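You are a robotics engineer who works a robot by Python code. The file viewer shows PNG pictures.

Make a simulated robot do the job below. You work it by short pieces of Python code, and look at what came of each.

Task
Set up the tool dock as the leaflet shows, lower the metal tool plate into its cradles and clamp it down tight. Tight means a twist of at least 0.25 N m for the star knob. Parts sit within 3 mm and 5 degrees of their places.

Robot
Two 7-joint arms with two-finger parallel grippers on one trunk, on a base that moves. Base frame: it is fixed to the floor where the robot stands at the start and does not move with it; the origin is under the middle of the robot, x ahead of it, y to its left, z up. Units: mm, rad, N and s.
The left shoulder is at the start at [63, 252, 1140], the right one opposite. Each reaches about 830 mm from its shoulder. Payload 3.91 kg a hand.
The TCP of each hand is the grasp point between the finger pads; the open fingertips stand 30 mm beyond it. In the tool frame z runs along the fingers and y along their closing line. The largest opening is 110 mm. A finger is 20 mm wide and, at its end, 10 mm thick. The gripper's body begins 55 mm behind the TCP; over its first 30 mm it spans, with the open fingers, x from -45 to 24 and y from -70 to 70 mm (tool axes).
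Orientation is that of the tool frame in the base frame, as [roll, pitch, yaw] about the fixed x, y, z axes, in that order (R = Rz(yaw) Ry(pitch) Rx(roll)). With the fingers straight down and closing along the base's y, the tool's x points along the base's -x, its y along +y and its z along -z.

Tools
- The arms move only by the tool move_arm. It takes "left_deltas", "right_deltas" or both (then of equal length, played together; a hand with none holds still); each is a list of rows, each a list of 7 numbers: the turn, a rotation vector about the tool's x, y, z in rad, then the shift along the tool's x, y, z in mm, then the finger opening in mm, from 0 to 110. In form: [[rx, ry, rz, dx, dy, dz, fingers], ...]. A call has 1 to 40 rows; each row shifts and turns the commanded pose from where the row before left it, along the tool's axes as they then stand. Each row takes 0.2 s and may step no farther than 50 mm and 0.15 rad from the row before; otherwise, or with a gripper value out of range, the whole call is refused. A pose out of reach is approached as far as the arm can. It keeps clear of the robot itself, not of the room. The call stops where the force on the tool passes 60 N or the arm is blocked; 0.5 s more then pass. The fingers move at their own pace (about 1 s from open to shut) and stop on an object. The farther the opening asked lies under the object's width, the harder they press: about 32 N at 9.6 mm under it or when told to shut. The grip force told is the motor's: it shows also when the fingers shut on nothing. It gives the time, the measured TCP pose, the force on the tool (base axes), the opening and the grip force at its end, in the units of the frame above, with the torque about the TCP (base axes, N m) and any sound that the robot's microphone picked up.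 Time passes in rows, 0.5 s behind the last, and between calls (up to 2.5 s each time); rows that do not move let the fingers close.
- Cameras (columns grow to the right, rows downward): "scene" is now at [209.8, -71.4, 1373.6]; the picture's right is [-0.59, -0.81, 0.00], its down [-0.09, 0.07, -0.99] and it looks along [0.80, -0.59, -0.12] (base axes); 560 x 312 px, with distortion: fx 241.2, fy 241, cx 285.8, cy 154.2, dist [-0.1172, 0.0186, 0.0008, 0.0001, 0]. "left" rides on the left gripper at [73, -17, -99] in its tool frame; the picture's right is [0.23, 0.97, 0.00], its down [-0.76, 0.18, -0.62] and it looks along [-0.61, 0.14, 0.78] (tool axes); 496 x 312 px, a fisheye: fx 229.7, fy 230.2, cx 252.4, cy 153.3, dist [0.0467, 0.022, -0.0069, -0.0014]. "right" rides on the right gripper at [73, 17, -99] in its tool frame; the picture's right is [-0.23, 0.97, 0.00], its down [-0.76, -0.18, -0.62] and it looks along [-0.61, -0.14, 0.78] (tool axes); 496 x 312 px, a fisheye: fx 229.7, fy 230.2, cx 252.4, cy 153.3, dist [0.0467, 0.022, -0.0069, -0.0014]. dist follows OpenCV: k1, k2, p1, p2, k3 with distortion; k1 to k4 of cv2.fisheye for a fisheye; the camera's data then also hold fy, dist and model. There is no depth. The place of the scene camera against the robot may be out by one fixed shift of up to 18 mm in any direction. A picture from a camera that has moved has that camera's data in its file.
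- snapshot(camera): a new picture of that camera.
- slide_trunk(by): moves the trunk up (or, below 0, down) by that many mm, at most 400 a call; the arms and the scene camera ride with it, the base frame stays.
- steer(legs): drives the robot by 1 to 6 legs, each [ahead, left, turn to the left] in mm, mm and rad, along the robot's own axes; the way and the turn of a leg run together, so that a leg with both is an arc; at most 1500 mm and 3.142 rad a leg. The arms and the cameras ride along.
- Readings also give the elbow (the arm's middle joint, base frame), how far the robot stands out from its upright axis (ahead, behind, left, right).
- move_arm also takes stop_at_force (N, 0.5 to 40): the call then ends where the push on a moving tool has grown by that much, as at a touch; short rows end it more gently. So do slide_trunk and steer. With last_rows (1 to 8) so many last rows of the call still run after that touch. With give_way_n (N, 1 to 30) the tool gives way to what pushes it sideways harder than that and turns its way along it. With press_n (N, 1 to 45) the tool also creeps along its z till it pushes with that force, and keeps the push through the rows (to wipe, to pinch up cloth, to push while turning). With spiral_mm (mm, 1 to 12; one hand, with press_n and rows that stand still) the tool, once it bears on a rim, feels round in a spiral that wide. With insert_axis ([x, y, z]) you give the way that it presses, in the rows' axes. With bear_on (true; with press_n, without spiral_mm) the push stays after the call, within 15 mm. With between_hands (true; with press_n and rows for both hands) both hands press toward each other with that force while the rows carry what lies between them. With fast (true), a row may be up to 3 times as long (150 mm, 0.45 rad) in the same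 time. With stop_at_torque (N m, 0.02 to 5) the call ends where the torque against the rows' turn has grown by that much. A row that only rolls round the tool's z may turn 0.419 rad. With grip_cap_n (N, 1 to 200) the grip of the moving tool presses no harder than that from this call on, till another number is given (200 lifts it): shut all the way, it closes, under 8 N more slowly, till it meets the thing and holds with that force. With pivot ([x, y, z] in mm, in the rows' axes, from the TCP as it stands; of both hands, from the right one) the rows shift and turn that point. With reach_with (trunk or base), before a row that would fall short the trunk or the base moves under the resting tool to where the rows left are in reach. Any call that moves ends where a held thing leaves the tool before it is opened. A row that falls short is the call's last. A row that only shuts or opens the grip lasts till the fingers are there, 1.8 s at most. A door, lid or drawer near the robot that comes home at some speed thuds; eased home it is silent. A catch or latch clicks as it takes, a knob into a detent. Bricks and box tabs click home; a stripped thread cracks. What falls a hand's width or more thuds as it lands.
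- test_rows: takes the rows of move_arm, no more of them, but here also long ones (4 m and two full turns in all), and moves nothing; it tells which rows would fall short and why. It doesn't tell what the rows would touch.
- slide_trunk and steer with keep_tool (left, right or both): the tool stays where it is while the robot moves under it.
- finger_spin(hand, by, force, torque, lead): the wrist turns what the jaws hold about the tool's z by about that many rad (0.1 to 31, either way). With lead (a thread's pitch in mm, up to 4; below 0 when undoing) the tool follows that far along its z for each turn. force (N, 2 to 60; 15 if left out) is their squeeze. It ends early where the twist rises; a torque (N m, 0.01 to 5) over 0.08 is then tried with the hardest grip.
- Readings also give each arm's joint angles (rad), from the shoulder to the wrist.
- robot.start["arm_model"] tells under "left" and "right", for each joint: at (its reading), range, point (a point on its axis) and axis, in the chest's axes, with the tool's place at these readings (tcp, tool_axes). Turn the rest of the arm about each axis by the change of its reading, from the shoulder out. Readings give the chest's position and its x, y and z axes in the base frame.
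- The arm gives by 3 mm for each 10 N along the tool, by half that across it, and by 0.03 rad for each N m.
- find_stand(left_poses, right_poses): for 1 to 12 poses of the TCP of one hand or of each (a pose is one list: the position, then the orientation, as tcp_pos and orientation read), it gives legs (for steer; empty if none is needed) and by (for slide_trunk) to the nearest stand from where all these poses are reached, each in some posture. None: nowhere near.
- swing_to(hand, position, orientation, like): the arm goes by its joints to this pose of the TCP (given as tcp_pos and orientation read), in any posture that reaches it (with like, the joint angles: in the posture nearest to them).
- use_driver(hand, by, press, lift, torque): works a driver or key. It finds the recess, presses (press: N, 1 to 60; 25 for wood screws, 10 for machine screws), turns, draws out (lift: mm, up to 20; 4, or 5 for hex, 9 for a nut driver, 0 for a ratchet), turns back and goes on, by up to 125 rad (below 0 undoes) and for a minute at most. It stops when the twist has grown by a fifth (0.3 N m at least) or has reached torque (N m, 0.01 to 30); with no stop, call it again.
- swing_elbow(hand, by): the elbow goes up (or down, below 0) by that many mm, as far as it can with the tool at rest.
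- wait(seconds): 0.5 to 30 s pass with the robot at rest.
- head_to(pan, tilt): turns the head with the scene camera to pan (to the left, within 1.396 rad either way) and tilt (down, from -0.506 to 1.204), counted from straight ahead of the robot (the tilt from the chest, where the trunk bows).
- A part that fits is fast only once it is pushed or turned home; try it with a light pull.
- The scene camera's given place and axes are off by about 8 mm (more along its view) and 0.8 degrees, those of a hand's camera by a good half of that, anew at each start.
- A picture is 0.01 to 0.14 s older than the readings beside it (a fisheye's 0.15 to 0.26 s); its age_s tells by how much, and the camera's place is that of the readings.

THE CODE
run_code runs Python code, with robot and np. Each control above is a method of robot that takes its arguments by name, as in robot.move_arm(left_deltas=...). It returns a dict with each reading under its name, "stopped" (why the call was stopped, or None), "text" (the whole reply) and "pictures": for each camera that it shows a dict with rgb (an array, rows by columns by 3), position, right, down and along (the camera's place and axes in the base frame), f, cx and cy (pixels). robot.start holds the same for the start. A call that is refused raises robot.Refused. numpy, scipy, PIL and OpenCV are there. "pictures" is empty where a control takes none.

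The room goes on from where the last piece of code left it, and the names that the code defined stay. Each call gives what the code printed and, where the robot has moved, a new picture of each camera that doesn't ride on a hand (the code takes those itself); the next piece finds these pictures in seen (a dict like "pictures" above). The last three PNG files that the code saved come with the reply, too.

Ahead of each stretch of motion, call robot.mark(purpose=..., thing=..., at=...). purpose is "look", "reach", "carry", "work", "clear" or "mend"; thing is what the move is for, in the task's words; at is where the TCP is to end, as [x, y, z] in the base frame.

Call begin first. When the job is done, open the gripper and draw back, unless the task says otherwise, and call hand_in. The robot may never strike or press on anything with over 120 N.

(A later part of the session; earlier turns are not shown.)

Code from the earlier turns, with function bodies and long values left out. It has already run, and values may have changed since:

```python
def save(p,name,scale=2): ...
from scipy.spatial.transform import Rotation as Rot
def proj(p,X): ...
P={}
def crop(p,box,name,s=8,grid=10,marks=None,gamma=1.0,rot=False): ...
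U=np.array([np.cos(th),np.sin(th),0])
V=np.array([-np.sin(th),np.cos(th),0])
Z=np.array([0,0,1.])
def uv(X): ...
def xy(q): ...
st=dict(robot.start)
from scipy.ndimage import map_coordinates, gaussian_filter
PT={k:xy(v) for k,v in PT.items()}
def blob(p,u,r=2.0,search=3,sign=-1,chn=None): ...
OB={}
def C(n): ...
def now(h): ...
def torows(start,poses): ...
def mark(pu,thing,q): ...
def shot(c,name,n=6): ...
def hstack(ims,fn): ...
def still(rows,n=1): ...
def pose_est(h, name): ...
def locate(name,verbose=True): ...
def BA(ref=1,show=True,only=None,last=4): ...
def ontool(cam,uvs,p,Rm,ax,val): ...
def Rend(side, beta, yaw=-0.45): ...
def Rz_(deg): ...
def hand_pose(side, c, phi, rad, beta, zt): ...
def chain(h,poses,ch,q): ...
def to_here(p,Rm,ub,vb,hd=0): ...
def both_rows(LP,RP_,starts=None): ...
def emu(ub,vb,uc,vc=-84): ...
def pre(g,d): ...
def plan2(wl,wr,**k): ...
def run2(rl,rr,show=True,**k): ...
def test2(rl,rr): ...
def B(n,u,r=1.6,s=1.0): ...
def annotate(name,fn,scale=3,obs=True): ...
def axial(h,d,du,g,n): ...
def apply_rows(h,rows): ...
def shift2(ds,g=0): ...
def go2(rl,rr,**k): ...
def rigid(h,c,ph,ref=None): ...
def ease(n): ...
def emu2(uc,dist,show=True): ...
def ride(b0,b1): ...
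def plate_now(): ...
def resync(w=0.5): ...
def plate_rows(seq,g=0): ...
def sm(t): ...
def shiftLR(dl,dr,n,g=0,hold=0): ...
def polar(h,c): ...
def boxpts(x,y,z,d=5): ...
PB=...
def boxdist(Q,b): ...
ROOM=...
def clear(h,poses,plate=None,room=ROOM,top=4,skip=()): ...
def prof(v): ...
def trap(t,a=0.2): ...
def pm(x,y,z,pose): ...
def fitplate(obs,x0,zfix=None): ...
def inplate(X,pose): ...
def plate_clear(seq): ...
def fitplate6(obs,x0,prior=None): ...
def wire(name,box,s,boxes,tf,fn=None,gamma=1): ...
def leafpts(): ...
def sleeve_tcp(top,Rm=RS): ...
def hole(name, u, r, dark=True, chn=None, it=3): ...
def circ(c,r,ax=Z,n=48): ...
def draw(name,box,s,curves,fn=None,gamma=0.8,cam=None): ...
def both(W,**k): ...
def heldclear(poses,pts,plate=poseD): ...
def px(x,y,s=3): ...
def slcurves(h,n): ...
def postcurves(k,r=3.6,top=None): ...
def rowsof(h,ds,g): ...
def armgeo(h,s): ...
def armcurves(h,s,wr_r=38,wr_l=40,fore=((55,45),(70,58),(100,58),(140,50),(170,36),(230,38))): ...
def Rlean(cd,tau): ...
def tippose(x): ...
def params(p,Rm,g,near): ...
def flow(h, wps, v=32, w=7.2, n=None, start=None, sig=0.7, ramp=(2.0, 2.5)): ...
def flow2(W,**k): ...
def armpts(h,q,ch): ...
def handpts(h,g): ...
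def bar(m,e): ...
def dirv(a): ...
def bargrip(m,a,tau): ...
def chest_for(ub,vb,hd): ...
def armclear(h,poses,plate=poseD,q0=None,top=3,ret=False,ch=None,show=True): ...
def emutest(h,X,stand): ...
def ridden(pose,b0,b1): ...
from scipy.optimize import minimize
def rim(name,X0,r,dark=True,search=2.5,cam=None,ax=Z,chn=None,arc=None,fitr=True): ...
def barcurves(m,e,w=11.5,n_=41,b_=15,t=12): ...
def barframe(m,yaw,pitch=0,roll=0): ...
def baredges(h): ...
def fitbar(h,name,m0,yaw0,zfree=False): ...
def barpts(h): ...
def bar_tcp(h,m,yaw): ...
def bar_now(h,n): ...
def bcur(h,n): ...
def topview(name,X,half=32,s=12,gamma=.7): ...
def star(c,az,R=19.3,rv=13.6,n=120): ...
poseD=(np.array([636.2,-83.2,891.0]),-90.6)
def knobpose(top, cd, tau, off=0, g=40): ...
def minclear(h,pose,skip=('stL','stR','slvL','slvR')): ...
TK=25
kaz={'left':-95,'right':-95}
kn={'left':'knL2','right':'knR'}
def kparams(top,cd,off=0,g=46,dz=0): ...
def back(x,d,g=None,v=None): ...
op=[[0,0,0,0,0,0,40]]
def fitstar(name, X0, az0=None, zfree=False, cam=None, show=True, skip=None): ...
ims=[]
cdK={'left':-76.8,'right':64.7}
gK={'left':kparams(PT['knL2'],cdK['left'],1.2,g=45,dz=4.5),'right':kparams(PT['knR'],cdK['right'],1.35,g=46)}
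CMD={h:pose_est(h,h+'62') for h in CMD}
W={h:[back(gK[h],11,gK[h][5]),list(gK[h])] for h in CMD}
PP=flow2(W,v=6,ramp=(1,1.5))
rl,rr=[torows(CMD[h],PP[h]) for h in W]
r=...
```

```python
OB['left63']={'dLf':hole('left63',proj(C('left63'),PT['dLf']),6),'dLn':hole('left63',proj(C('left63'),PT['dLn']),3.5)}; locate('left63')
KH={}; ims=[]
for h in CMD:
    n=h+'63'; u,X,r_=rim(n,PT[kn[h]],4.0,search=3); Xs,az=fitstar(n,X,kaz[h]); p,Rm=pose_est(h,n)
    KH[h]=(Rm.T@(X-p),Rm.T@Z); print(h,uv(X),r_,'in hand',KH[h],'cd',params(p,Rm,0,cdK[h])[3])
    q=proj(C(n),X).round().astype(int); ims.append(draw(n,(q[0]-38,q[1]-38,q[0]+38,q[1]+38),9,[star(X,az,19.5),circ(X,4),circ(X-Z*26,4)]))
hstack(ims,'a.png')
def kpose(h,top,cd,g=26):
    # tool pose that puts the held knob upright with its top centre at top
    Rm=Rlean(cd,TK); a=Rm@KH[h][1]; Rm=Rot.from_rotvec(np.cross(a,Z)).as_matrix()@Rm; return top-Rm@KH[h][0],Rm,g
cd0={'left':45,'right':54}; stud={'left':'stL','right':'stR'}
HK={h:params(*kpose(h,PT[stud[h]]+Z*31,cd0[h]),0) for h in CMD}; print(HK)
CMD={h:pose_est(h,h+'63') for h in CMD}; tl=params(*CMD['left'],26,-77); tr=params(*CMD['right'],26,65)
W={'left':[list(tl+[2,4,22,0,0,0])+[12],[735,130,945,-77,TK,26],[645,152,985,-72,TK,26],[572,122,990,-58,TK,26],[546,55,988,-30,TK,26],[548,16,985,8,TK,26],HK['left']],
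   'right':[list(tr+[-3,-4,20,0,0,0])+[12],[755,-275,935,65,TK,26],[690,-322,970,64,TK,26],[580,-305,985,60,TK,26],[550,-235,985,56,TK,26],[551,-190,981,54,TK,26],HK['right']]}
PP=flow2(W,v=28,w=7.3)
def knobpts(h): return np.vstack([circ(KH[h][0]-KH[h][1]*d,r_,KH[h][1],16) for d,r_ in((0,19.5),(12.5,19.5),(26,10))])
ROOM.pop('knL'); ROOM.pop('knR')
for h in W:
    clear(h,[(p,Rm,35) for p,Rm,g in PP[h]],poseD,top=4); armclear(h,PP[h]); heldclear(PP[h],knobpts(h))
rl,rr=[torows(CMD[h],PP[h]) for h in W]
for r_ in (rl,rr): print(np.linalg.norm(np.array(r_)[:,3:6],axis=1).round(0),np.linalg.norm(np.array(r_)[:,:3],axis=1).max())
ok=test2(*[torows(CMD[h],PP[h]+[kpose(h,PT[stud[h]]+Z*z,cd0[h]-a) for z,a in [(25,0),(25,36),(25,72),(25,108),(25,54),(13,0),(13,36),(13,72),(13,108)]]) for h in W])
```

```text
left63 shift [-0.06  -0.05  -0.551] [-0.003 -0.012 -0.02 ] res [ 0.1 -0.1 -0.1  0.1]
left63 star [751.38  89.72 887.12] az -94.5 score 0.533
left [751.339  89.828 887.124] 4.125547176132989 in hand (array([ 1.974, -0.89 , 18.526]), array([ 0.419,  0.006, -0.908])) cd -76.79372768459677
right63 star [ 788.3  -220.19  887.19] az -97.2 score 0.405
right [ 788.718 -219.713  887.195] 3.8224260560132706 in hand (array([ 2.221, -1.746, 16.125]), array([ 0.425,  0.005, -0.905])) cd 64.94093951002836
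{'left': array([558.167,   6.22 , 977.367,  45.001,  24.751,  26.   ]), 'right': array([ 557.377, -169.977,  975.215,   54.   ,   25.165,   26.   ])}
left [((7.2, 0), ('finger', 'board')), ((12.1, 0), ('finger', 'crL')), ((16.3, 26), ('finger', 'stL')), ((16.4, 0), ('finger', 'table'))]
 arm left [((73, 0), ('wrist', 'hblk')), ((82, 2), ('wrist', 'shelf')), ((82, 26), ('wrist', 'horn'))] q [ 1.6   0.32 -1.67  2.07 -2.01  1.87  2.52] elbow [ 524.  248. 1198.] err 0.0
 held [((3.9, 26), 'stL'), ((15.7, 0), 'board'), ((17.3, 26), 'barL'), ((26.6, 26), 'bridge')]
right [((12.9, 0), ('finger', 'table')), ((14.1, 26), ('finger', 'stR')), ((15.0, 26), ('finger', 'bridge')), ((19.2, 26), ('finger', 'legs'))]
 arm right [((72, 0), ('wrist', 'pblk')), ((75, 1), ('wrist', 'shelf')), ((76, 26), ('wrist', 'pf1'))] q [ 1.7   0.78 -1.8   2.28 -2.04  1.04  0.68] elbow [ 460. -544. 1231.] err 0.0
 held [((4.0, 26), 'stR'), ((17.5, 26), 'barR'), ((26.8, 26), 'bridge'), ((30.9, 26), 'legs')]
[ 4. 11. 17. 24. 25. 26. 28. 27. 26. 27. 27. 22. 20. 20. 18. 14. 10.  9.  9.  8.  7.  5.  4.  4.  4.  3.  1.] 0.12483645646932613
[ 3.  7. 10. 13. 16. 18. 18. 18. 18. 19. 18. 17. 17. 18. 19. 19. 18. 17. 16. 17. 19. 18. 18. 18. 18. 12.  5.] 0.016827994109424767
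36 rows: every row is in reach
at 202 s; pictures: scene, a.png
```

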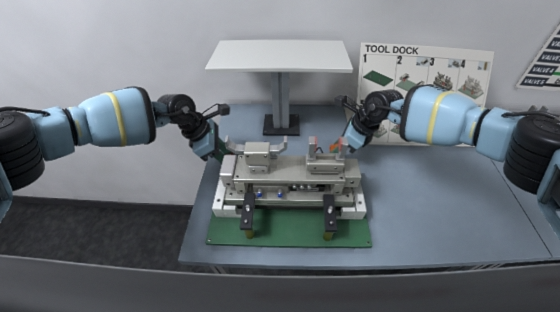

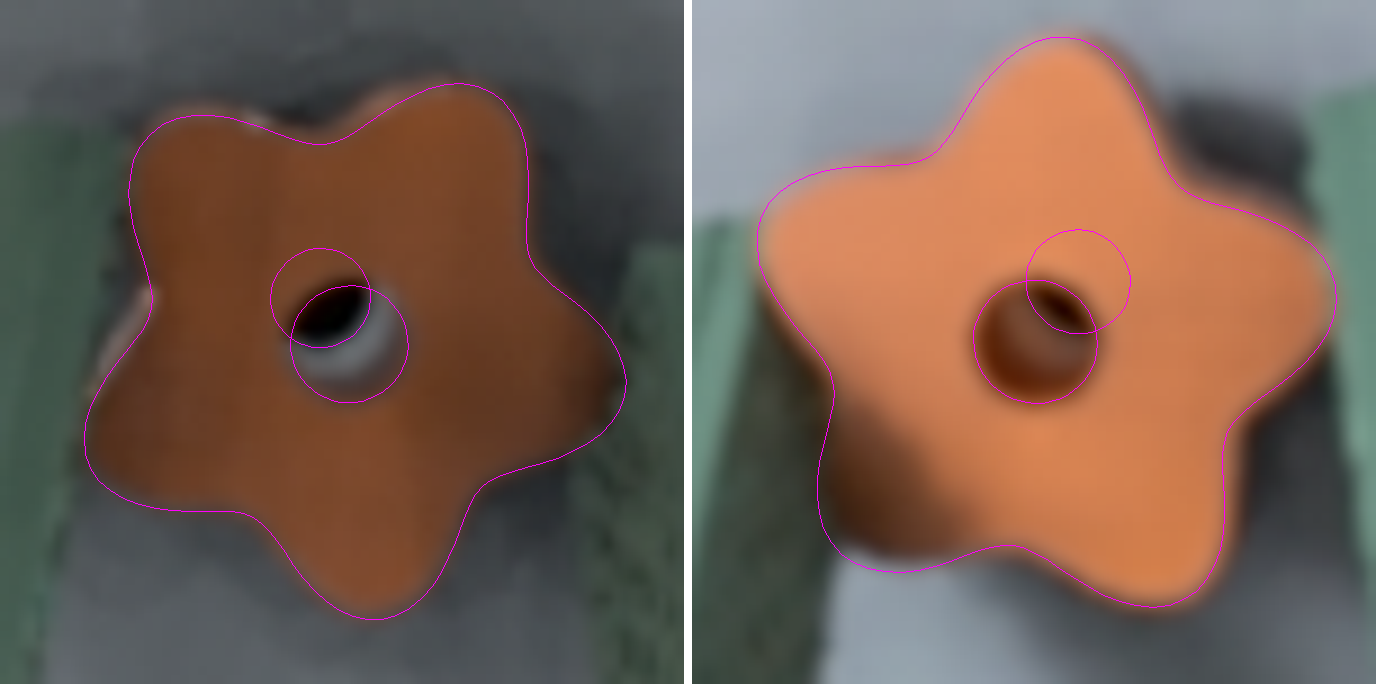

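```python
mark('carry','star knobs',uv(kpose('left',PT['stL']+Z*25,45)[0]))
r=go2(still(rl),still(rr))
shot('scene','scene64'); shot('left','left64'); shot('right','right64')
save(P['left64'],'a.png',3); save(P['right64'],'b.png',3); save(P['scene64'],'c.png',2)
```

```text
t 208.0 stopped: None
  >> left joints allow a turn about the tool's z of: [5.585, -0.524]
  >> right joints allow a turn about the tool's z of: [2.443, -4.189]
  left uvz [ 549.2   -1.3 1002.2] F [ 0.5 -0.   0. ] T [-0.01  0.03  0.01] gap 34.3 grip 26.6 q [ 1.67  0.31 -1.75  2.08 -1.97  1.8   2.56]
  right uvz [ 552.2 -178.5  999.9] F [-0.6 -0.6 -0.5] T [ 0.   -0.03  0.  ] gap 34.6 grip 28.6 q [ 1.71  0.76 -1.81  2.27 -2.03  1.03  0.68]
at 208 s; pictures: scene, a.png, b.png, c.png
```

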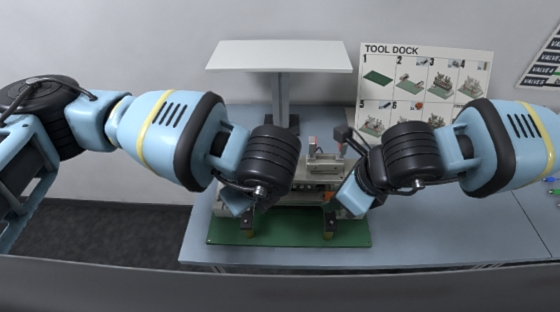

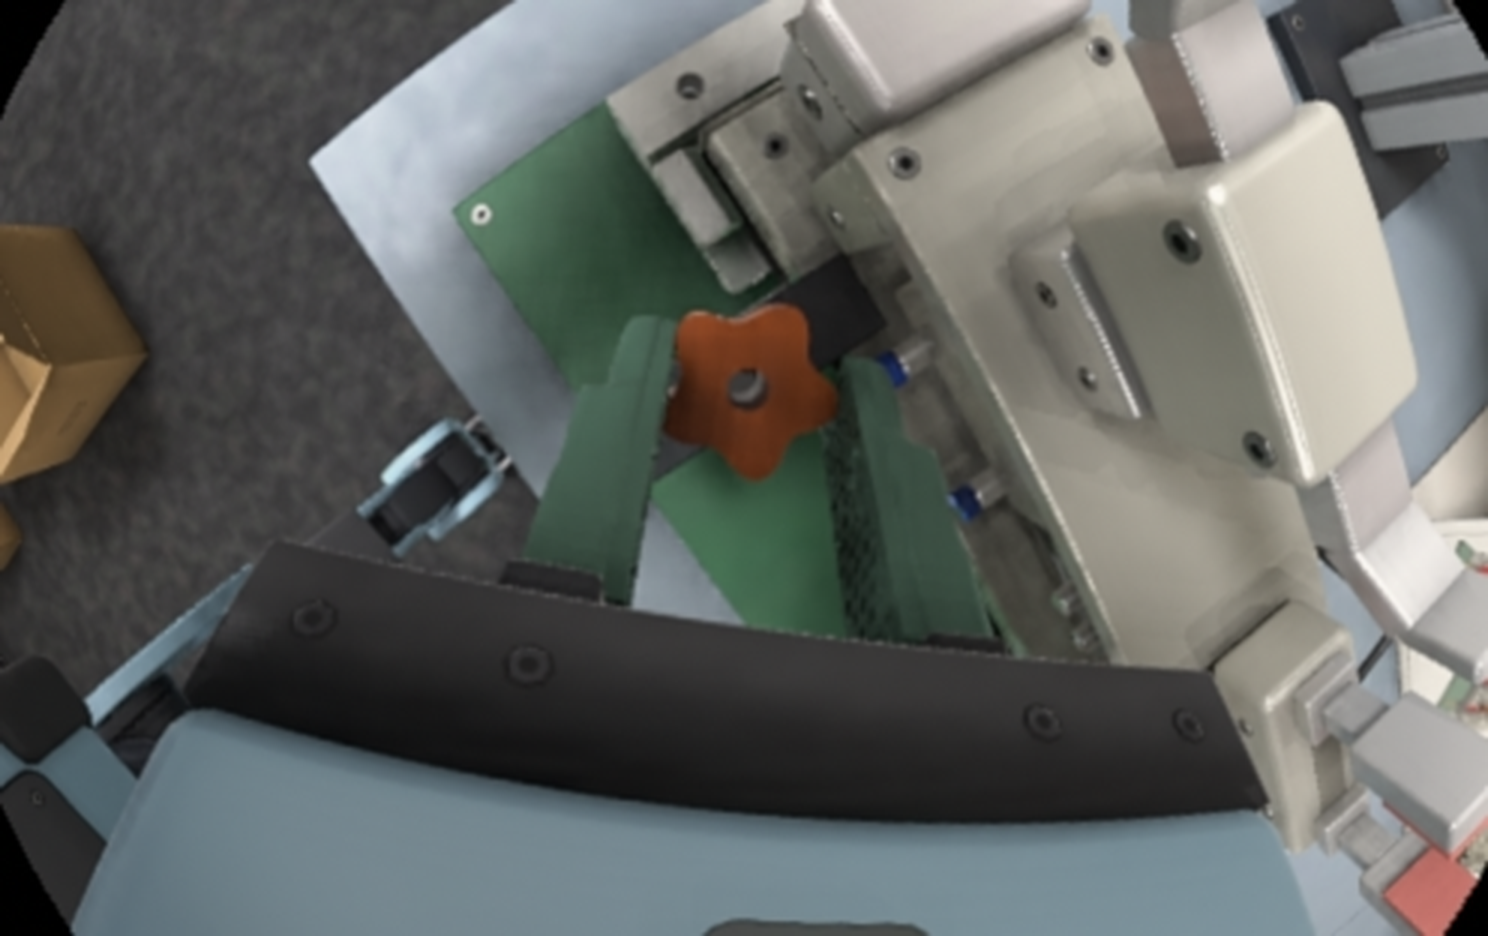

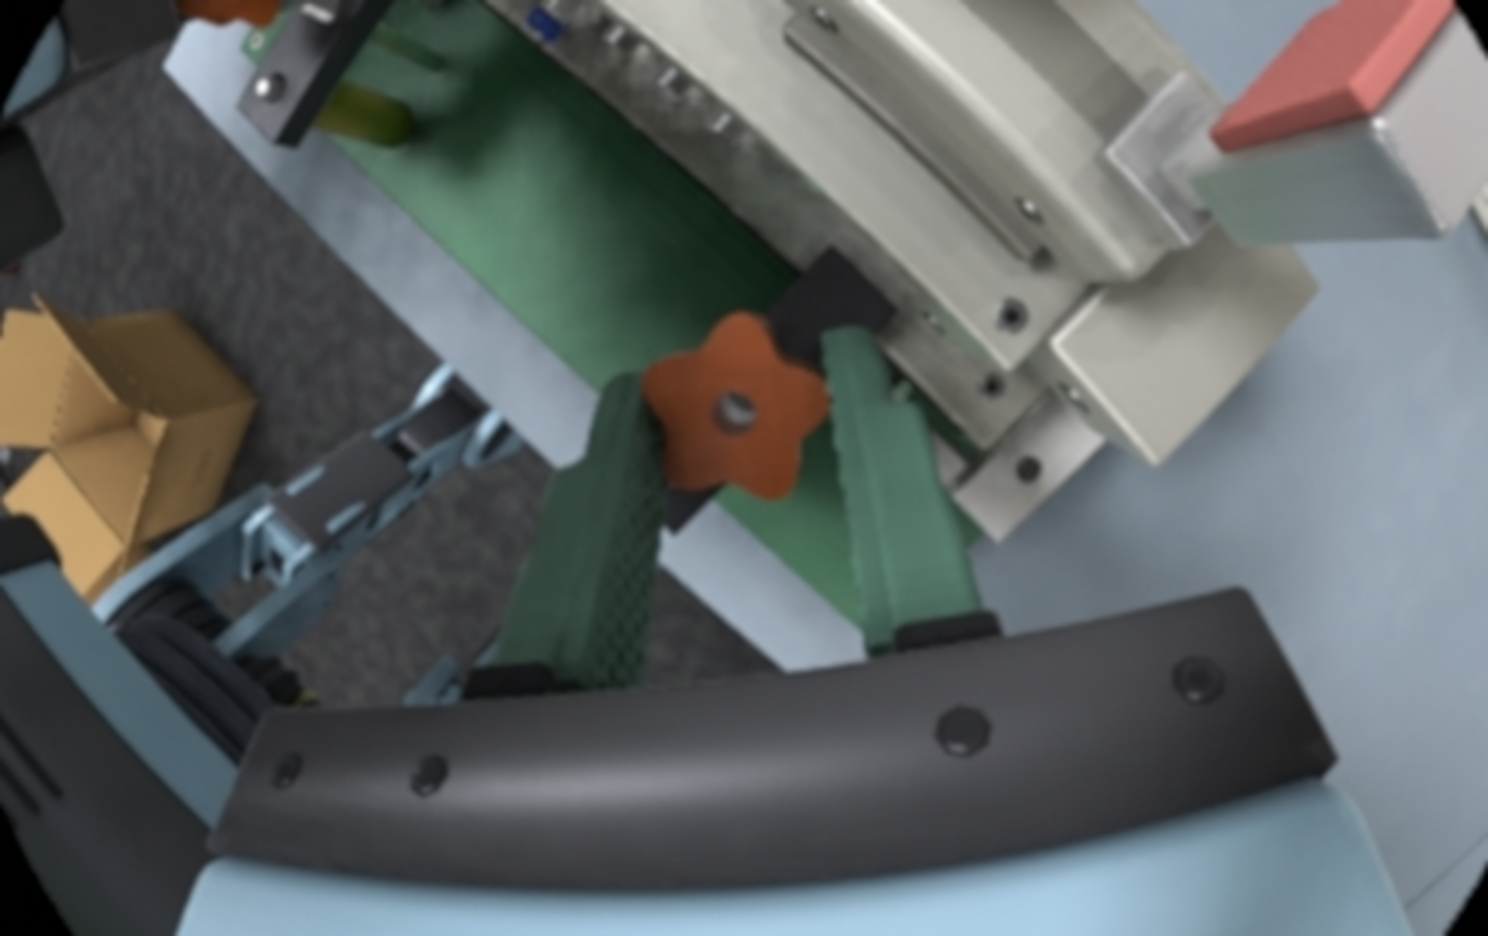

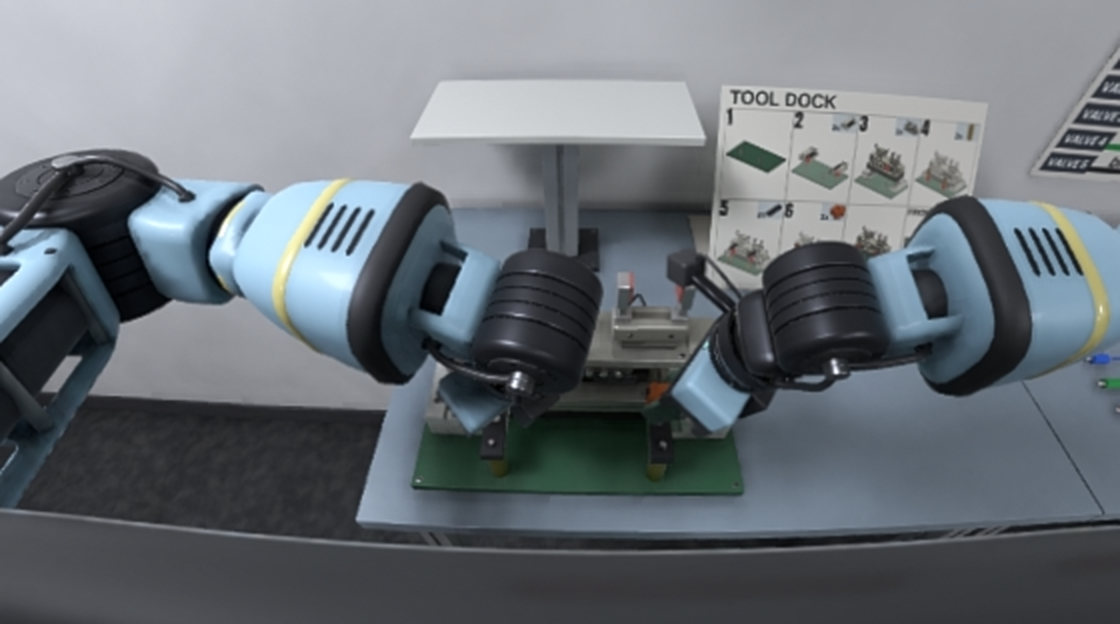

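```python
L,R_='left64','right64'
OB[L]={'dLn':hole(L,px(689,85),4.2),'wNL':blob(P[L],px(481,214),1.2,1),'PbL':blob(P[L],px(775,146),1.8,1),'PgL':blob(P[L],px(904,162),2.0,1)}
OB[R_]={'dRn':hole(R_,px(1028,468),4),'PbR':blob(P[R_],px(992,385),1.8,1),'PgR':blob(P[R_],px(1012,315),2.2,1),'poL':px(267,87),'wNL':blob(P[R_],px(257,42),1,1)}
BA(only=['PgL','PgR','PbL','PbR','stL','stR'],last=2)
def knob_now(h,n):
    p,Rm=pose_est(h,n); return p+Rm@KH[h][0],Rm@KH[h][1]
ims=[]
for h,n in [('left',L),('right',R_)]:
    X,a=knob_now(h,n); u,X2,r_=rim(n,X,4.0,search=2); Xs,az=fitstar(n,X); print(h,'top',uv(X),'seen',uv(X2),'bottom',uv(X-a*26),'tilt',np.degrees(uv(a)[:2]),'stud',uv(PT[stud[h]]))
    q=proj(C(n),X).round().astype(int); ims.append(draw(n,(q[0]-14,q[1]-14,q[0]+14,q[1]+14),26,[circ(X,4),circ(X-a*26,4),circ(PT[stud[h]],3)],gamma=.6))
hstack(ims,'a.png')
```

```text
left [ 1.283 -1.725 -2.05 ] [ 0.377 -0.026  0.315]
right [ 2.376 -6.692  4.29 ] [-0.187  0.229 -0.066]
scene [ 2.878 11.292 -5.223] [ 0.507 -0.805 -0.454]
{0: (array([0.437, 0.514]), np.float64(-0.05)), 2: (array([-0.281, -0.01 ]), np.float64(0.02)), 3: (array([-0.44 ,  1.519]), np.float64(-0.01)), 4: (array([ 0.166, -0.175]), np.float64(0.02)), 5: (array([ 0.219, -0.637]), np.float64(0.01)), 6: (array([0.012, 0.465]), np.float64(-0.01)), 1: (array([0., 0.]), np.float64(0.0))} finger [ 9.458 27.765  0.422]
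left64 rms 0.10 [-0.05   1.037  0.44 ] [0.025 0.003 0.032] []
right64 rms 0.36 [0.553 0.835 1.191] [ 0.032 -0.039 -0.021] [('poL', array([-0.8, -0.3]))]
stR [ 554.6 -171.1  954.6] [0.4 0.4 0.6]
stL [556.5   5.6 954.5] [0.4 0.4 0.6]
PgL [609.7  29.1 987. ] [0.5 0.4 0.6]
PgR [ 607.1 -194.8  988.1] [0.4 0.4 0.6]
PbL [601.8  52.4 928.7] [0.5 0.4 0.8]
PbR [ 598.9 -217.8  929.6] [0.4 0.4 0.7]
left64 star [557.39   7.76 986.13] az 26.6 score 0.513
left top [557.143   7.431 986.128] seen [557.16    7.901 986.128] bottom [557.159   7.655 960.129] tilt [-0.034 -0.493] stud [556.484   5.607 954.5  ]
right64 star [ 557.22 -169.14  988.12] az 38.1 score 0.452
right top [ 557.087 -169.293  988.116] seen [ 557.464 -169.329  988.116] bottom [ 556.833 -169.295  962.117] tilt [0.559 0.004] stud [ 554.593 -171.067  954.61 ]
at 208 s; pictures: a.png
```

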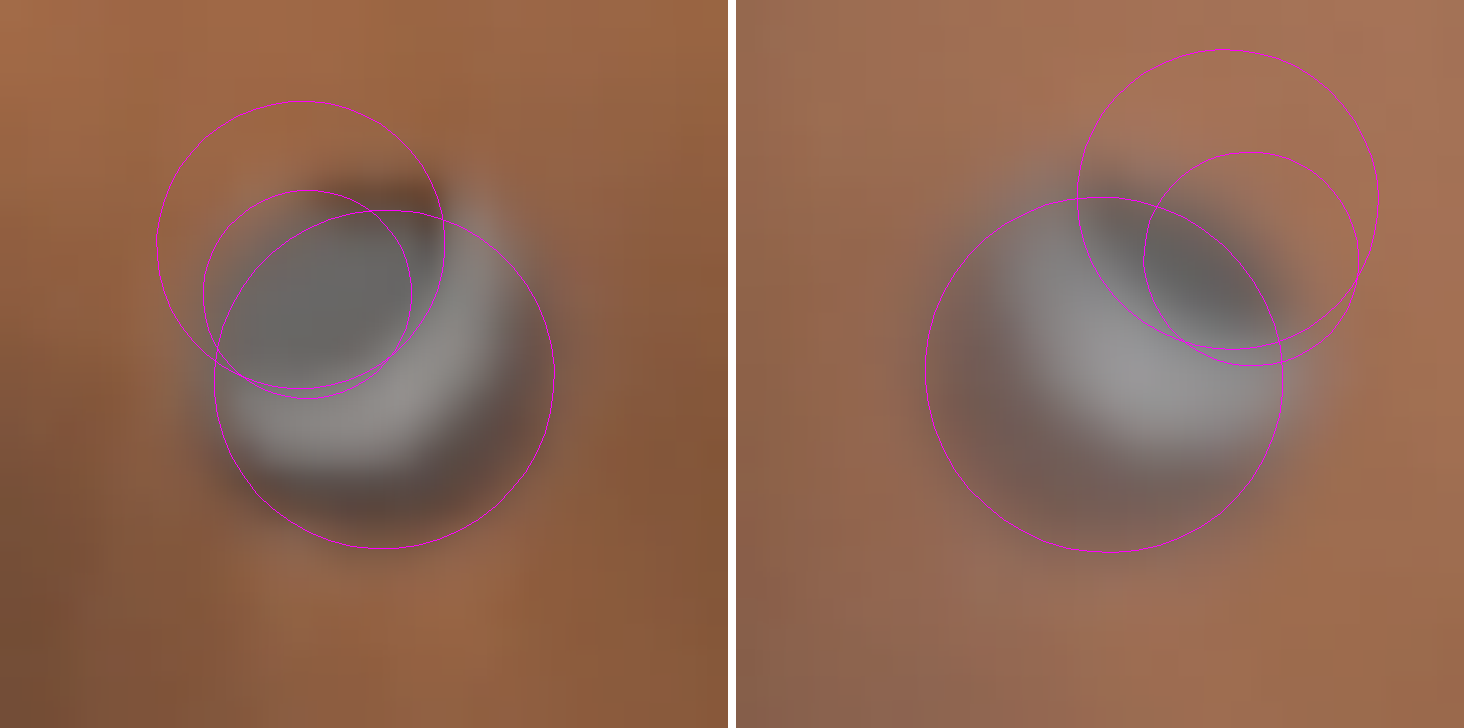

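```python
OB[R_].pop('poL'); BA(only=['stL','stR'],last=1)
rows={}; dz=np.array([0.5,1.5,3,4.5,6,7,8,9,10,11,12,13])
for h,n in [('left',L),('right',R_)]:
    p,Rm=pose_est(h,n); X,a=knob_now(h,n); X2=rim(n,X,4.0,search=2)[1]; X=(X+2*X2)/3; KH[h]=(Rm.T@(X-p),KH[h][1])
    Bt=X-a*26; d=PT[stud[h]]-Bt; zex=-d[2]-6; d[2]=0; rv=np.cross(a,Z); print(h,uv(d),zex)
    poses=[]
    for i,z in enumerate(dz):
        w_=min(1,(i+1)/2); Q=Rot.from_rotvec(rv*w_).as_matrix(); poses.append((Bt+d*w_+Q@(p-Bt)-Z*(z+zex*w_),Q@Rm,26))
    rows[h]=torows((p,Rm),poses)
r=go2(rows['left'],rows['right'],stop_at_force=3)
def look(tag,scene=False):
    out={}
    if scene: shot('scene','scene'+tag)
    for h,ks in [('left',[('dLn',3.3,'hole'),('PbL',1.8,'b'),('PgL',1.8,'b'),('wNL',1.2,'b')]),('right',[('dRn',3.3,'hole'),('PbR',1.8,'b'),('PgR',1.8,'b'),('wNR',1.2,'b')])]:
        n=h+tag; shot(h,n); c=C(n); o={}
        for k,rmm,kind in ks:
            u=proj(c,PT[k]); rp=rmm*c['f']/np.linalg.norm(PT[k]-c['position'])
            if not(6<u[0]<490 and 6<u[1]<185): continue
            g=P[n]['rgb'][int(u[1])-6:int(u[1])+7,int(u[0])-6:int(u[0])+7].astype(float)
            if g.mean(2).std()<9 or (g[...,0].mean()>1.5*g[...,2].mean()): continue
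            o[k]=hole(n,blob(P[n],u,rp*.8,3.5),rp*1.05) if kind=='hole' else blob(P[n],u,max(1.2,rp*.75),3.5)
        OB[n]=o
        if o: locate(n)
        out[h]=n
    return out
look('65'); ims=[]
for h in CMD:
    n=h+'65'; X,a=knob_now(h,n); print(h,list(OB[n]),'top',uv(X),'bottom-stud',uv(X-a*26-PT[stud[h]]))
    q=proj(C(n),X).round().astype(int); ims.append(draw(n,(q[0]-14,q[1]-14,q[0]+14,q[1]+14),26,[circ(X,4),circ(X-a*26,4),circ(PT[stud[h]],3)],gamma=.6))
hstack(ims,'a.png'); crop(P['right65'],(40,0,160,60),'b.png',s=10)
```

```text
left [ 1.291 -1.695 -2.078] [ 0.378 -0.028  0.314]
right [ 2.437 -6.645  4.32 ] [-0.179  0.218 -0.072]
scene [ 2.885 11.195 -5.227] [ 0.5   -0.805 -0.455]
{0: (array([0.45, 0.59]), np.float64(-0.05)), 2: (array([-0.284, -0.018]), np.float64(0.02)), 3: (array([-0.455,  1.475]), np.float64(-0.01)), 4: (array([ 0.13 , -0.172]), np.float64(0.02)), 5: (array([ 0.167, -0.681]), np.float64(0.02)), 6: (array([-0.009,  0.355]), np.float64(-0.01)), 1: (array([0., 0.]), np.float64(0.0))} finger [ 9.455 27.718  0.412]
right64 rms 0.09 [0.642 0.499 0.061] [ 0.04  -0.036 -0.014] []
stR [ 554.5 -171.   954.8] [0.4 0.4 0.6]
stL [556.4   5.6 954.7] [0.4 0.4 0.6]
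left [-0.704 -2.376  0.   ] -0.576658184616349
right [-2.647 -1.279  0.   ] 0.22106782936111813
t 210.9 stopped: None
  >> left joints allow a turn about the tool's z of: [5.585, -0.524]
  >> right joints allow a turn about the tool's z of: [3.142, -4.363]
  left uvz [549.   -2.  988.4] F [ 0.5  1.4 -1.4] T [-0.02  0.01 -0.05] gap 34.7 grip 26.4 q [ 1.65  0.31 -1.77  2.07 -2.    1.78  2.56]
  right uvz [ 549.2 -178.4  988.2] F [-1.2  0.  -0.6] T [ 0.02 -0.02  0.04] gap 34.6 grip 28.7 q [ 1.68  0.76 -1.82  2.27 -2.09  1.03  0.71]
left65 shift [0.817 0.673 0.498] [ 0.009 -0.02   0.012] res [-0.3 -0.1  0.2  0.   0.  -0.   0.1  0. ]
right65 shift [-0.007 -0.865 -0.6  ] [-0.003 -0.018  0.011] res [ 0.  -0.2  0.   0.1 -0.   0.1]
left ['dLn', 'PbL', 'PgL', 'wNL'] top [556.154   5.316 973.776] bottom-stud [-0.296 -0.326 -6.886]
right ['dRn', 'PbR', 'PgR'] top [ 554.476 -170.514  974.878] bottom-stud [-0.027  0.459 -5.889]
at 211 s; pictures: scene, a.png, b.png
```

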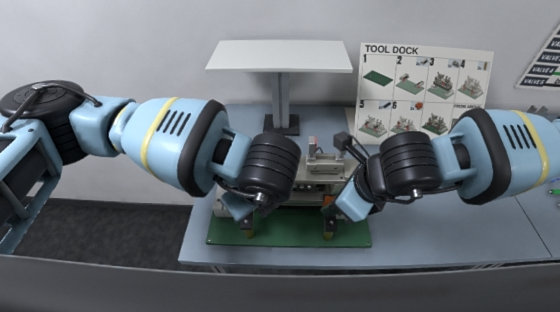

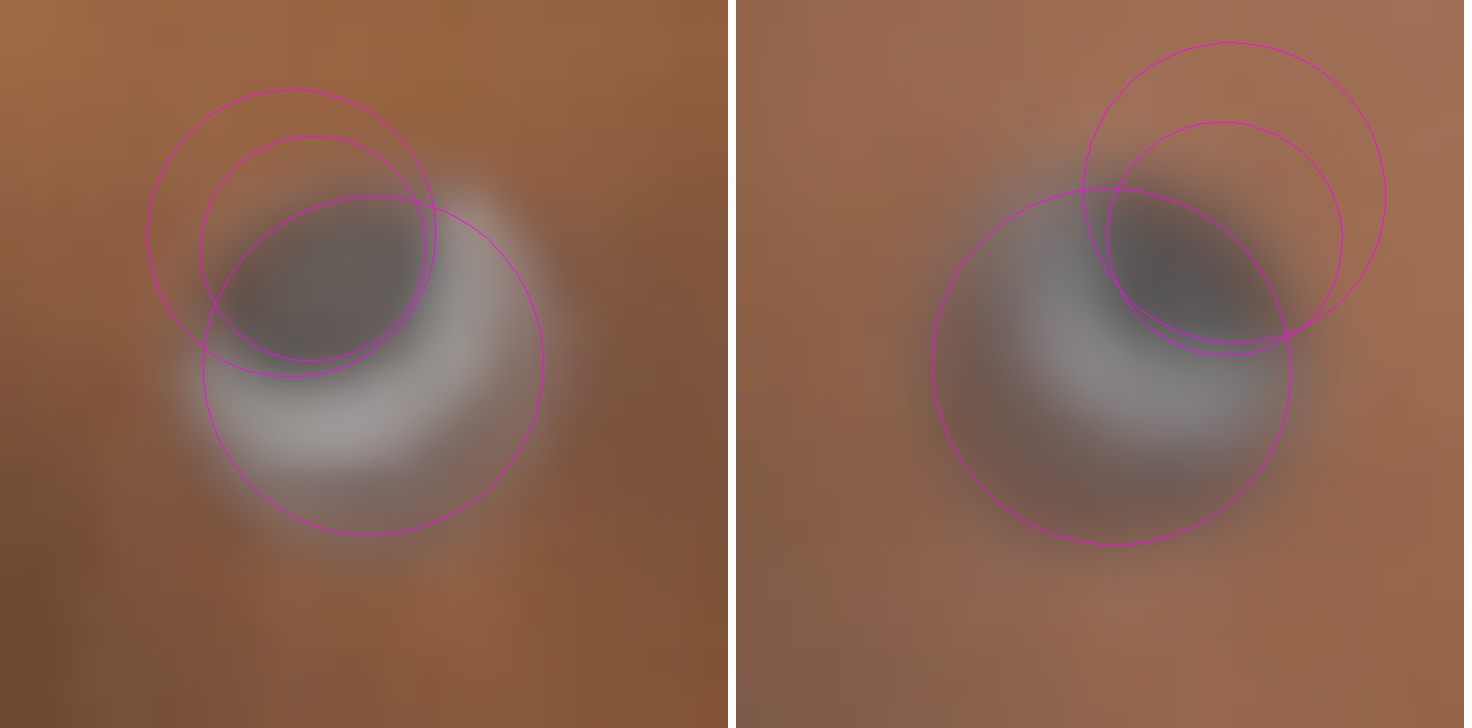

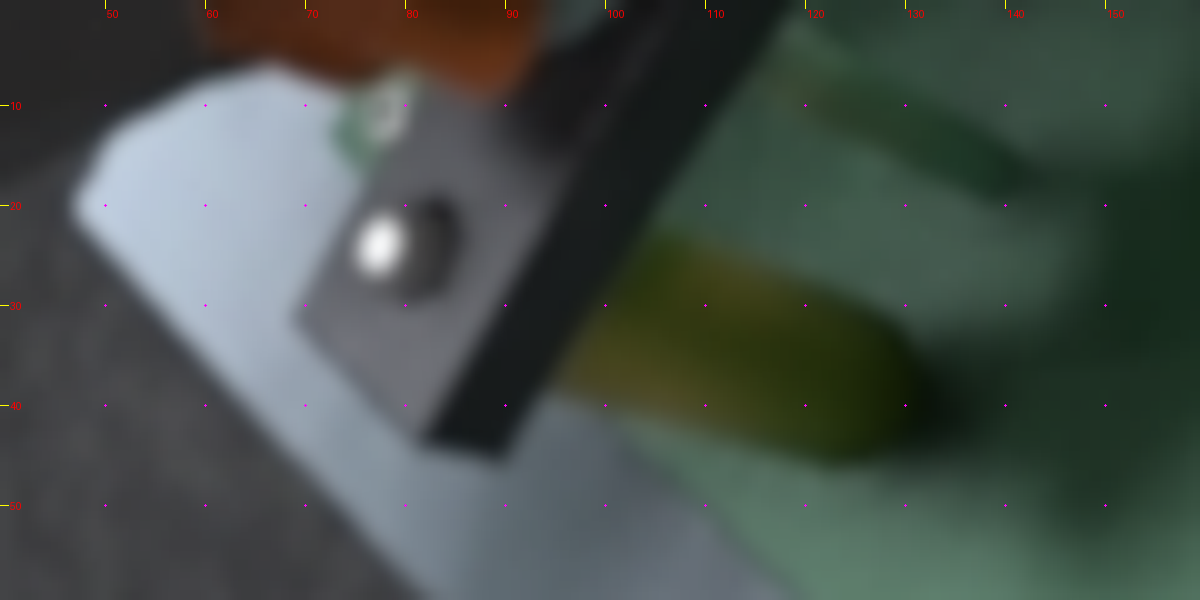

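```python
CMD={h:pose_est(h,h+'65') for h in CMD}
rl=rowsof('left',[[0.1,0.2,-0.5]]+[[0,0,-0.8]]*8,26); rr=rowsof('right',[[-0.1,-0.1,-1.3]]+[[0,0,-0.8]]*8,26)
r=go2(rl,rr,stop_at_force=3)
look('66')
for h in CMD:
    n=h+'66'; X,a=knob_now(h,n); print(h,list(OB[n]),'top',uv(X),'bottom-stud',uv(X-a*26-PT[stud[h]])); print(uv(rim(n,X,4.0,search=2)[1]))
```

```text
t 211.9 stopped: stopped in row 3 (left hand): the force on the tool changed by as much as was asked; the commanded pose now lies on the row's line, as far along as the tool got
  >> left joints allow a turn about the tool's z of: [5.585, -0.524]
  >> right joints allow a turn about the tool's z of: [3.142, -4.363]
  >> stopped in row 3 (left hand): the force on the tool changed by as much as was asked; the commanded pose now lies on the row's line, as far along as the tool got
  left uvz [549.   -1.9 988.4] F [ 0.6 -0.9 -1. ] T [0.02 0.06 0.01] gap 34.3 grip 26.7 q [ 1.64  0.31 -1.77  2.07 -2.    1.78  2.56]
  right uvz [ 549.4 -178.4  988.6] F [-0.4 -0.3  0.2] T [-0.01  0.02  0.03] gap 34.6 grip 28.3 q [ 1.68  0.76 -1.82  2.27 -2.09  1.03  0.71]
left66 shift [ 0.591  0.673 -0.117] [ 0.005 -0.031  0.016] res [-0.3 -0.2  0.2 -0.  -0.1  0.1  0.2  0.1]
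right66 shift [-0.692 -0.766 -1.497] [ 0.048 -0.013  0.001] res [-0.1 -0.4 -0.1  0.1  0.1  0.2]
left ['dLn', 'PbL', 'PgL', 'wNL'] top [556.      5.337 973.189] bottom-stud [-0.428 -0.34  -7.473]
[556.19    7.453 973.189]
right ['dRn', 'PbR', 'PgR'] top [ 554.086 -170.185  974.362] bottom-stud [-0.399  0.828 -6.405]
[ 554.125 -170.36   974.362]
at 212 s; pictures: scene
```

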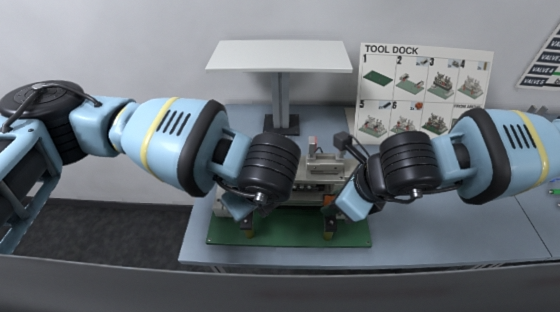

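```python
CMD={h:pose_est(h,h+'66') for h in CMD}
mark('work','star knobs',uv(CMD['left'][0])-[0,0,5])
rl=still(rowsof('left',[[0,0,-1.2]],26),3); rr=still(rowsof('right',[[0,0,-1.8]],26),3)
r=go2(rl,rr); print(uv(st['left_mean force']),uv(st['right_mean force']))
look('67')
for h in CMD:
    n=h+'67'; X,a=knob_now(h,n); print(h,'top',uv(X),'bottom-stud',uv(X-a*26-PT[stud[h]])); fitstar(n,X)
```

```text
t 212.7 stopped: None
  >> left joints allow a turn about the tool's z of: [5.585, -0.524]
  >> right joints allow a turn about the tool's z of: [3.142, -4.363]
  left uvz [548.9  -1.9 988.4] F [ 1.3 -1.8  2. ] T [-0.    0.03 -0.02] gap 34.3 grip 26.7 q [ 1.64  0.31 -1.77  2.07 -2.    1.78  2.56]
  right uvz [ 548.9 -177.8  986.4] F [-0.8  0.2  0.2] T [-0.01  0.04  0.01] gap 34.6 grip 28.3 q [ 1.67  0.76 -1.83  2.27 -2.1   1.03  0.71]
[ 2.571 -1.982  1.95 ] [-1.144  0.011 -0.23 ]
left67 shift [ 0.617  0.7   -0.036] [ 0.011 -0.028  0.006] res [-0.3 -0.1  0.2 -0.  -0.   0.   0.1 -0. ]
right67 shift [ 0.006  0.494 -0.255] [0.005 0.005 0.003] res [-0.  -0.2 -0.   0.2 -0.  -0.1]
left top [555.958   5.358 973.253] bottom-stud [-0.466 -0.298 -7.408]
left67 star [556.42   5.12 973.25] az 25.5 score 0.49
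right top [ 554.783 -170.895  972.624] bottom-stud [ 0.279  0.134 -8.143]
right67 star [ 554.98 -170.78  972.62] az 37.3 score 0.414
at 213 s; pictures: scene
```

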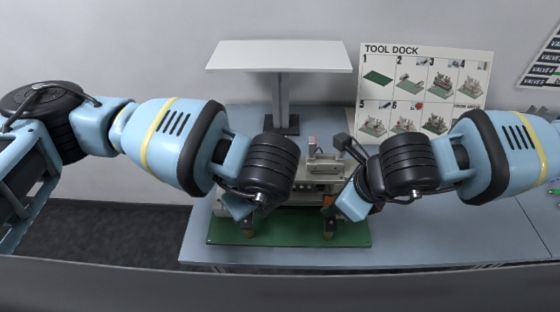

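```python
def cone(h,start,axis,ang,n,dz=0,g=26,d=(0,0,0),ramp=0.2):
    p,Rm=start; s=trap(np.arange(1,n+1)/n,ramp); out=[]
    for i,a in enumerate(s):
        Q=Rz_(ang*a); out.append((axis+xy(d)*min(1,(i+1)/2)+Q@(p-axis)+Z*dz*a,Q@Rm,g))
    return out
CMD={h:pose_est(h,h+'67') for h in CMD}
AX={h:CMD[h][0]+CMD[h][1]@KH[h][0]+xy(o) for h,o in [('left',[0.25,-0.1,0]),('right',[0,0,0])]}
rl=torows(CMD['left'],cone('left',CMD['left'],AX['left'],-108,16,-0.6,d=(0.3,-0.25,0),ramp=.18)); rr=torows(CMD['right'],cone('right',CMD['right'],AX['right'],-108,16,-0.6,d=(-0.1,0,-1.0),ramp=.18))
print(np.linalg.norm(np.array(rl)[:,:3],axis=1).max())
if test2(rl,rr):
    r=go2(still(rl,2),still(rr,2),stop_at_torque=0.15); print(uv(st['left_mean force']),uv(st['right_mean force']))
    look('68',True)
    for h in CMD:
        n=h+'68'; X,a=knob_now(h,n); print(h,list(OB[n]),'top',uv(X),'bottom-stud',uv(X-a*26-PT[stud[h]]),'cd',params(*pose_est(h,n),0,0)[3]); fitstar(n,X)
    save(P['left68'],'a.png',2); save(P['right68'],'b.png',2)
```

```text
0.14367039574343593
16 rows: every row is in reach
t 216.4 stopped: None
  >> left joints allow a turn about the tool's z of: [4.014, -2.618]
  >> right joints allow a turn about the tool's z of: [0.349, -5.76]
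  left uvz [549.1  14.8 989.3] F [-2.2  3.9  3. ] T [0.09 0.04 0.05] gap 34.3 grip 26.2 q [ 1.9   0.7  -2.08  2.22 -1.95  0.79  0.55]
  right uvz [ 545.9 -162.1  984.9] F [0.9 1.3 3.1] T [0.03 0.   0.04] gap 34.6 grip 28.3 q [ 1.63  0.29 -1.77  2.02 -1.95  1.82  2.69]
[-2.278  2.723  2.37 ] [1.331 1.989 1.93 ]
left68 shift [ 1.03  -1.239  1.578] [0.025 0.018 0.016] res [ 0.1  0.4 -0.  -0.  -0.1 -0.3]
right68 shift [ 0.526 -0.799 -1.168] [ 0.02  -0.021 -0.027] res [-0.  -0.   0.1 -0.  -0.  -0.1 -0.2  0.2]
left ['dLn', 'PbL', 'PgL'] top [556.25    4.668 973.58 ] bottom-stud [-0.201 -0.996 -7.082] cd -63.04135920125569
left68 star [556.47   4.48 973.58] az 62.7 score 0.505
right ['dRn', 'PbR', 'PgR', 'wNR'] top [ 554.394 -170.801  972.531] bottom-stud [ 0.007  0.184 -8.236] cd -54.12107463736956
right68 star [ 555.05 -171.27  972.53] az 0.9 score 0.424
at 216 s; pictures: scene, a.png, b.png
```

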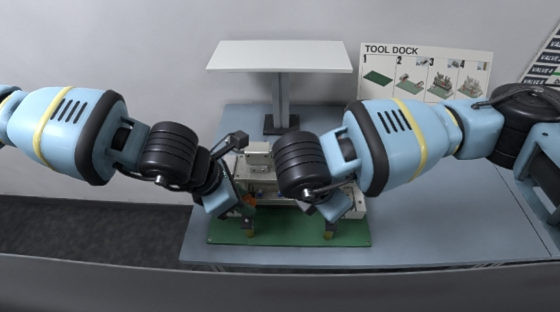

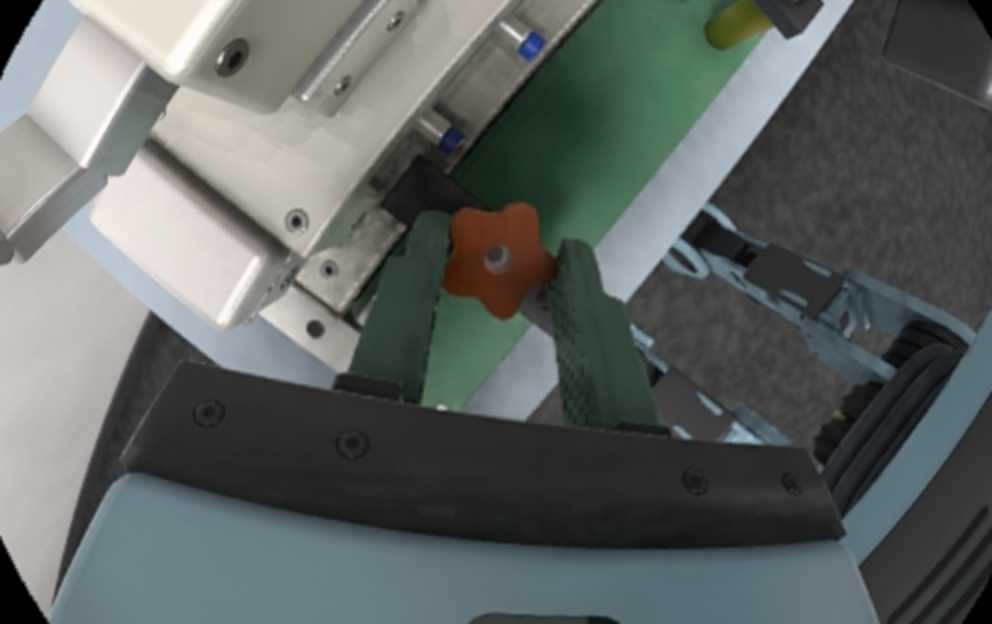

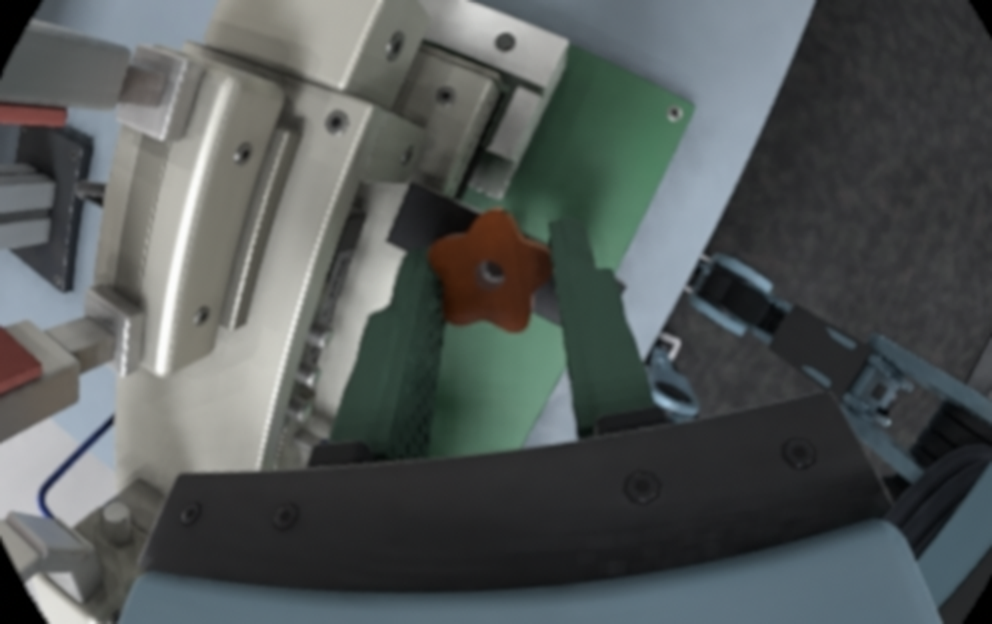

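```python
def to_start(h,axis,cd,off,n=15,g=48):
    # open hand from the commanded pose back round the stud to the next grip
    p0,R0=CMD[h]; x0=params(p0,R0,g,0); out=[]; pe,Re,_=knobpose(axis,cd,TK,off); ang=cd-x0[3]
    Qe=Rz_(ang); dp=pe-(axis+Qe@(p0-axis)); dr=Rot.from_matrix(Re@(Qe@R0).T).as_rotvec()
    for a in trap(np.arange(1,n+1)/n,0.13):
        Q=Rz_(ang*a); out.append((axis+Q@(p0-axis)+dp*a,Rot.from_rotvec(dr*a).as_matrix()@Q@R0,g))
    return out
def est_cmd(h,n):
    p,Rm=pose_est(h,n); F=np.array(st[h+'_mean force']); z=Rm[:,2]; return p-(0.15*F+0.15*z*(z@F)),Rm
CMD={h:est_cmd(h,h+'68') for h in CMD}
ZT={'left':973.1,'right':972.7}; par=-1
AX={h:np.r_[PT[stud[h]][:2],ZT[h]] for h in CMD}
PP={h:to_start(h,AX[h],cd0[h],1.3*par) for h in CMD}
rl,rr=[[[0,0,0,0,0,0,48]]+torows(CMD[h],PP[h]) for h in CMD]
print(np.linalg.norm(np.array(rl)[:,:3],axis=1).max(),np.linalg.norm(np.array(rr)[:,:3],axis=1).max())
for h in CMD: clear(h,PP[h],poseD,top=3)
if test2(rl,rr):
    r=go2(still(rl),still(rr))
    look('69',True); ims=[]
    for h in CMD:
        n=h+'69'; p,Rm=pose_est(h,n); X,az=fitstar(n,AX[h]); print(h,list(OB[n]),'knob in hand',Rm.T@(X-p),'pose-cmd',uv(p-CMD[h][0]),'cd',params(p,Rm,0,0)[3])
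        ims.append(draw(n,(190,80,310,190),6,[star(X,az,19.5)]))
    hstack(ims,'a.png')
```

```text
0.14449922728641468 0.14460371559778257
left [((3.4, 0), ('finger', 'stL')), ((12.1, 14), ('finger', 'fit')), ((12.3, 0), ('finger', 'bridge'))]
right [((4.3, 14), ('finger', 'stR')), ((13.1, 14), ('finger', 'barR')), ((13.3, 14), ('finger', 'bridge'))]
16 rows: every row is in reach
t 220.8 stopped: None
  >> left joints allow a turn about the tool's z of: [5.76, -0.524]
  >> right joints allow a turn about the tool's z of: [2.443, -4.363]
  left uvz [548.5   1.4 983.5] F [-0.4  0.4 -0.2] T [-0.01 -0.01 -0.03] gap 48.4 grip 0.1 q [ 1.62  0.32 -1.77  2.07 -2.02  1.78  2.55]
  right uvz [ 547.5 -177.4  983.3] F [-0.7  0.1  0.1] T [-0.01  0.03  0.03] gap 48.6 grip 0.1 q [ 1.9   0.68 -2.09  2.26 -2.09  0.84  0.83]
left69 shift [1.203 0.302 0.593] [-0.03  -0.009  0.049] res [-0.2 -0.1  0.1 -0.   0.  -0.1  0.2  0.3]
right69 shift [ 0.721 -0.685 -0.008] [ 0.015 -0.006 -0.008] res [-0.2 -0.1  0.   0.   0.1  0. ]
left69 star [556.32   5.36 973.1 ] az 61.9 score 0.477
left ['dLn', 'PbL', 'PgL', 'wNL'] knob in hand [ 2.463  2.604 13.318] pose-cmd [-0.659  1.081 -1.428] cd 44.7254930806337
right69 star [ 554.1  -170.85  972.7 ] az 1.7 score 0.425
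right ['dRn', 'PbR', 'PgR'] knob in hand [ 1.554  1.294 13.975] pose-cmd [ 0.208  1.024 -0.462] cd 53.90453606524882
at 221 s; pictures: scene, a.png
```

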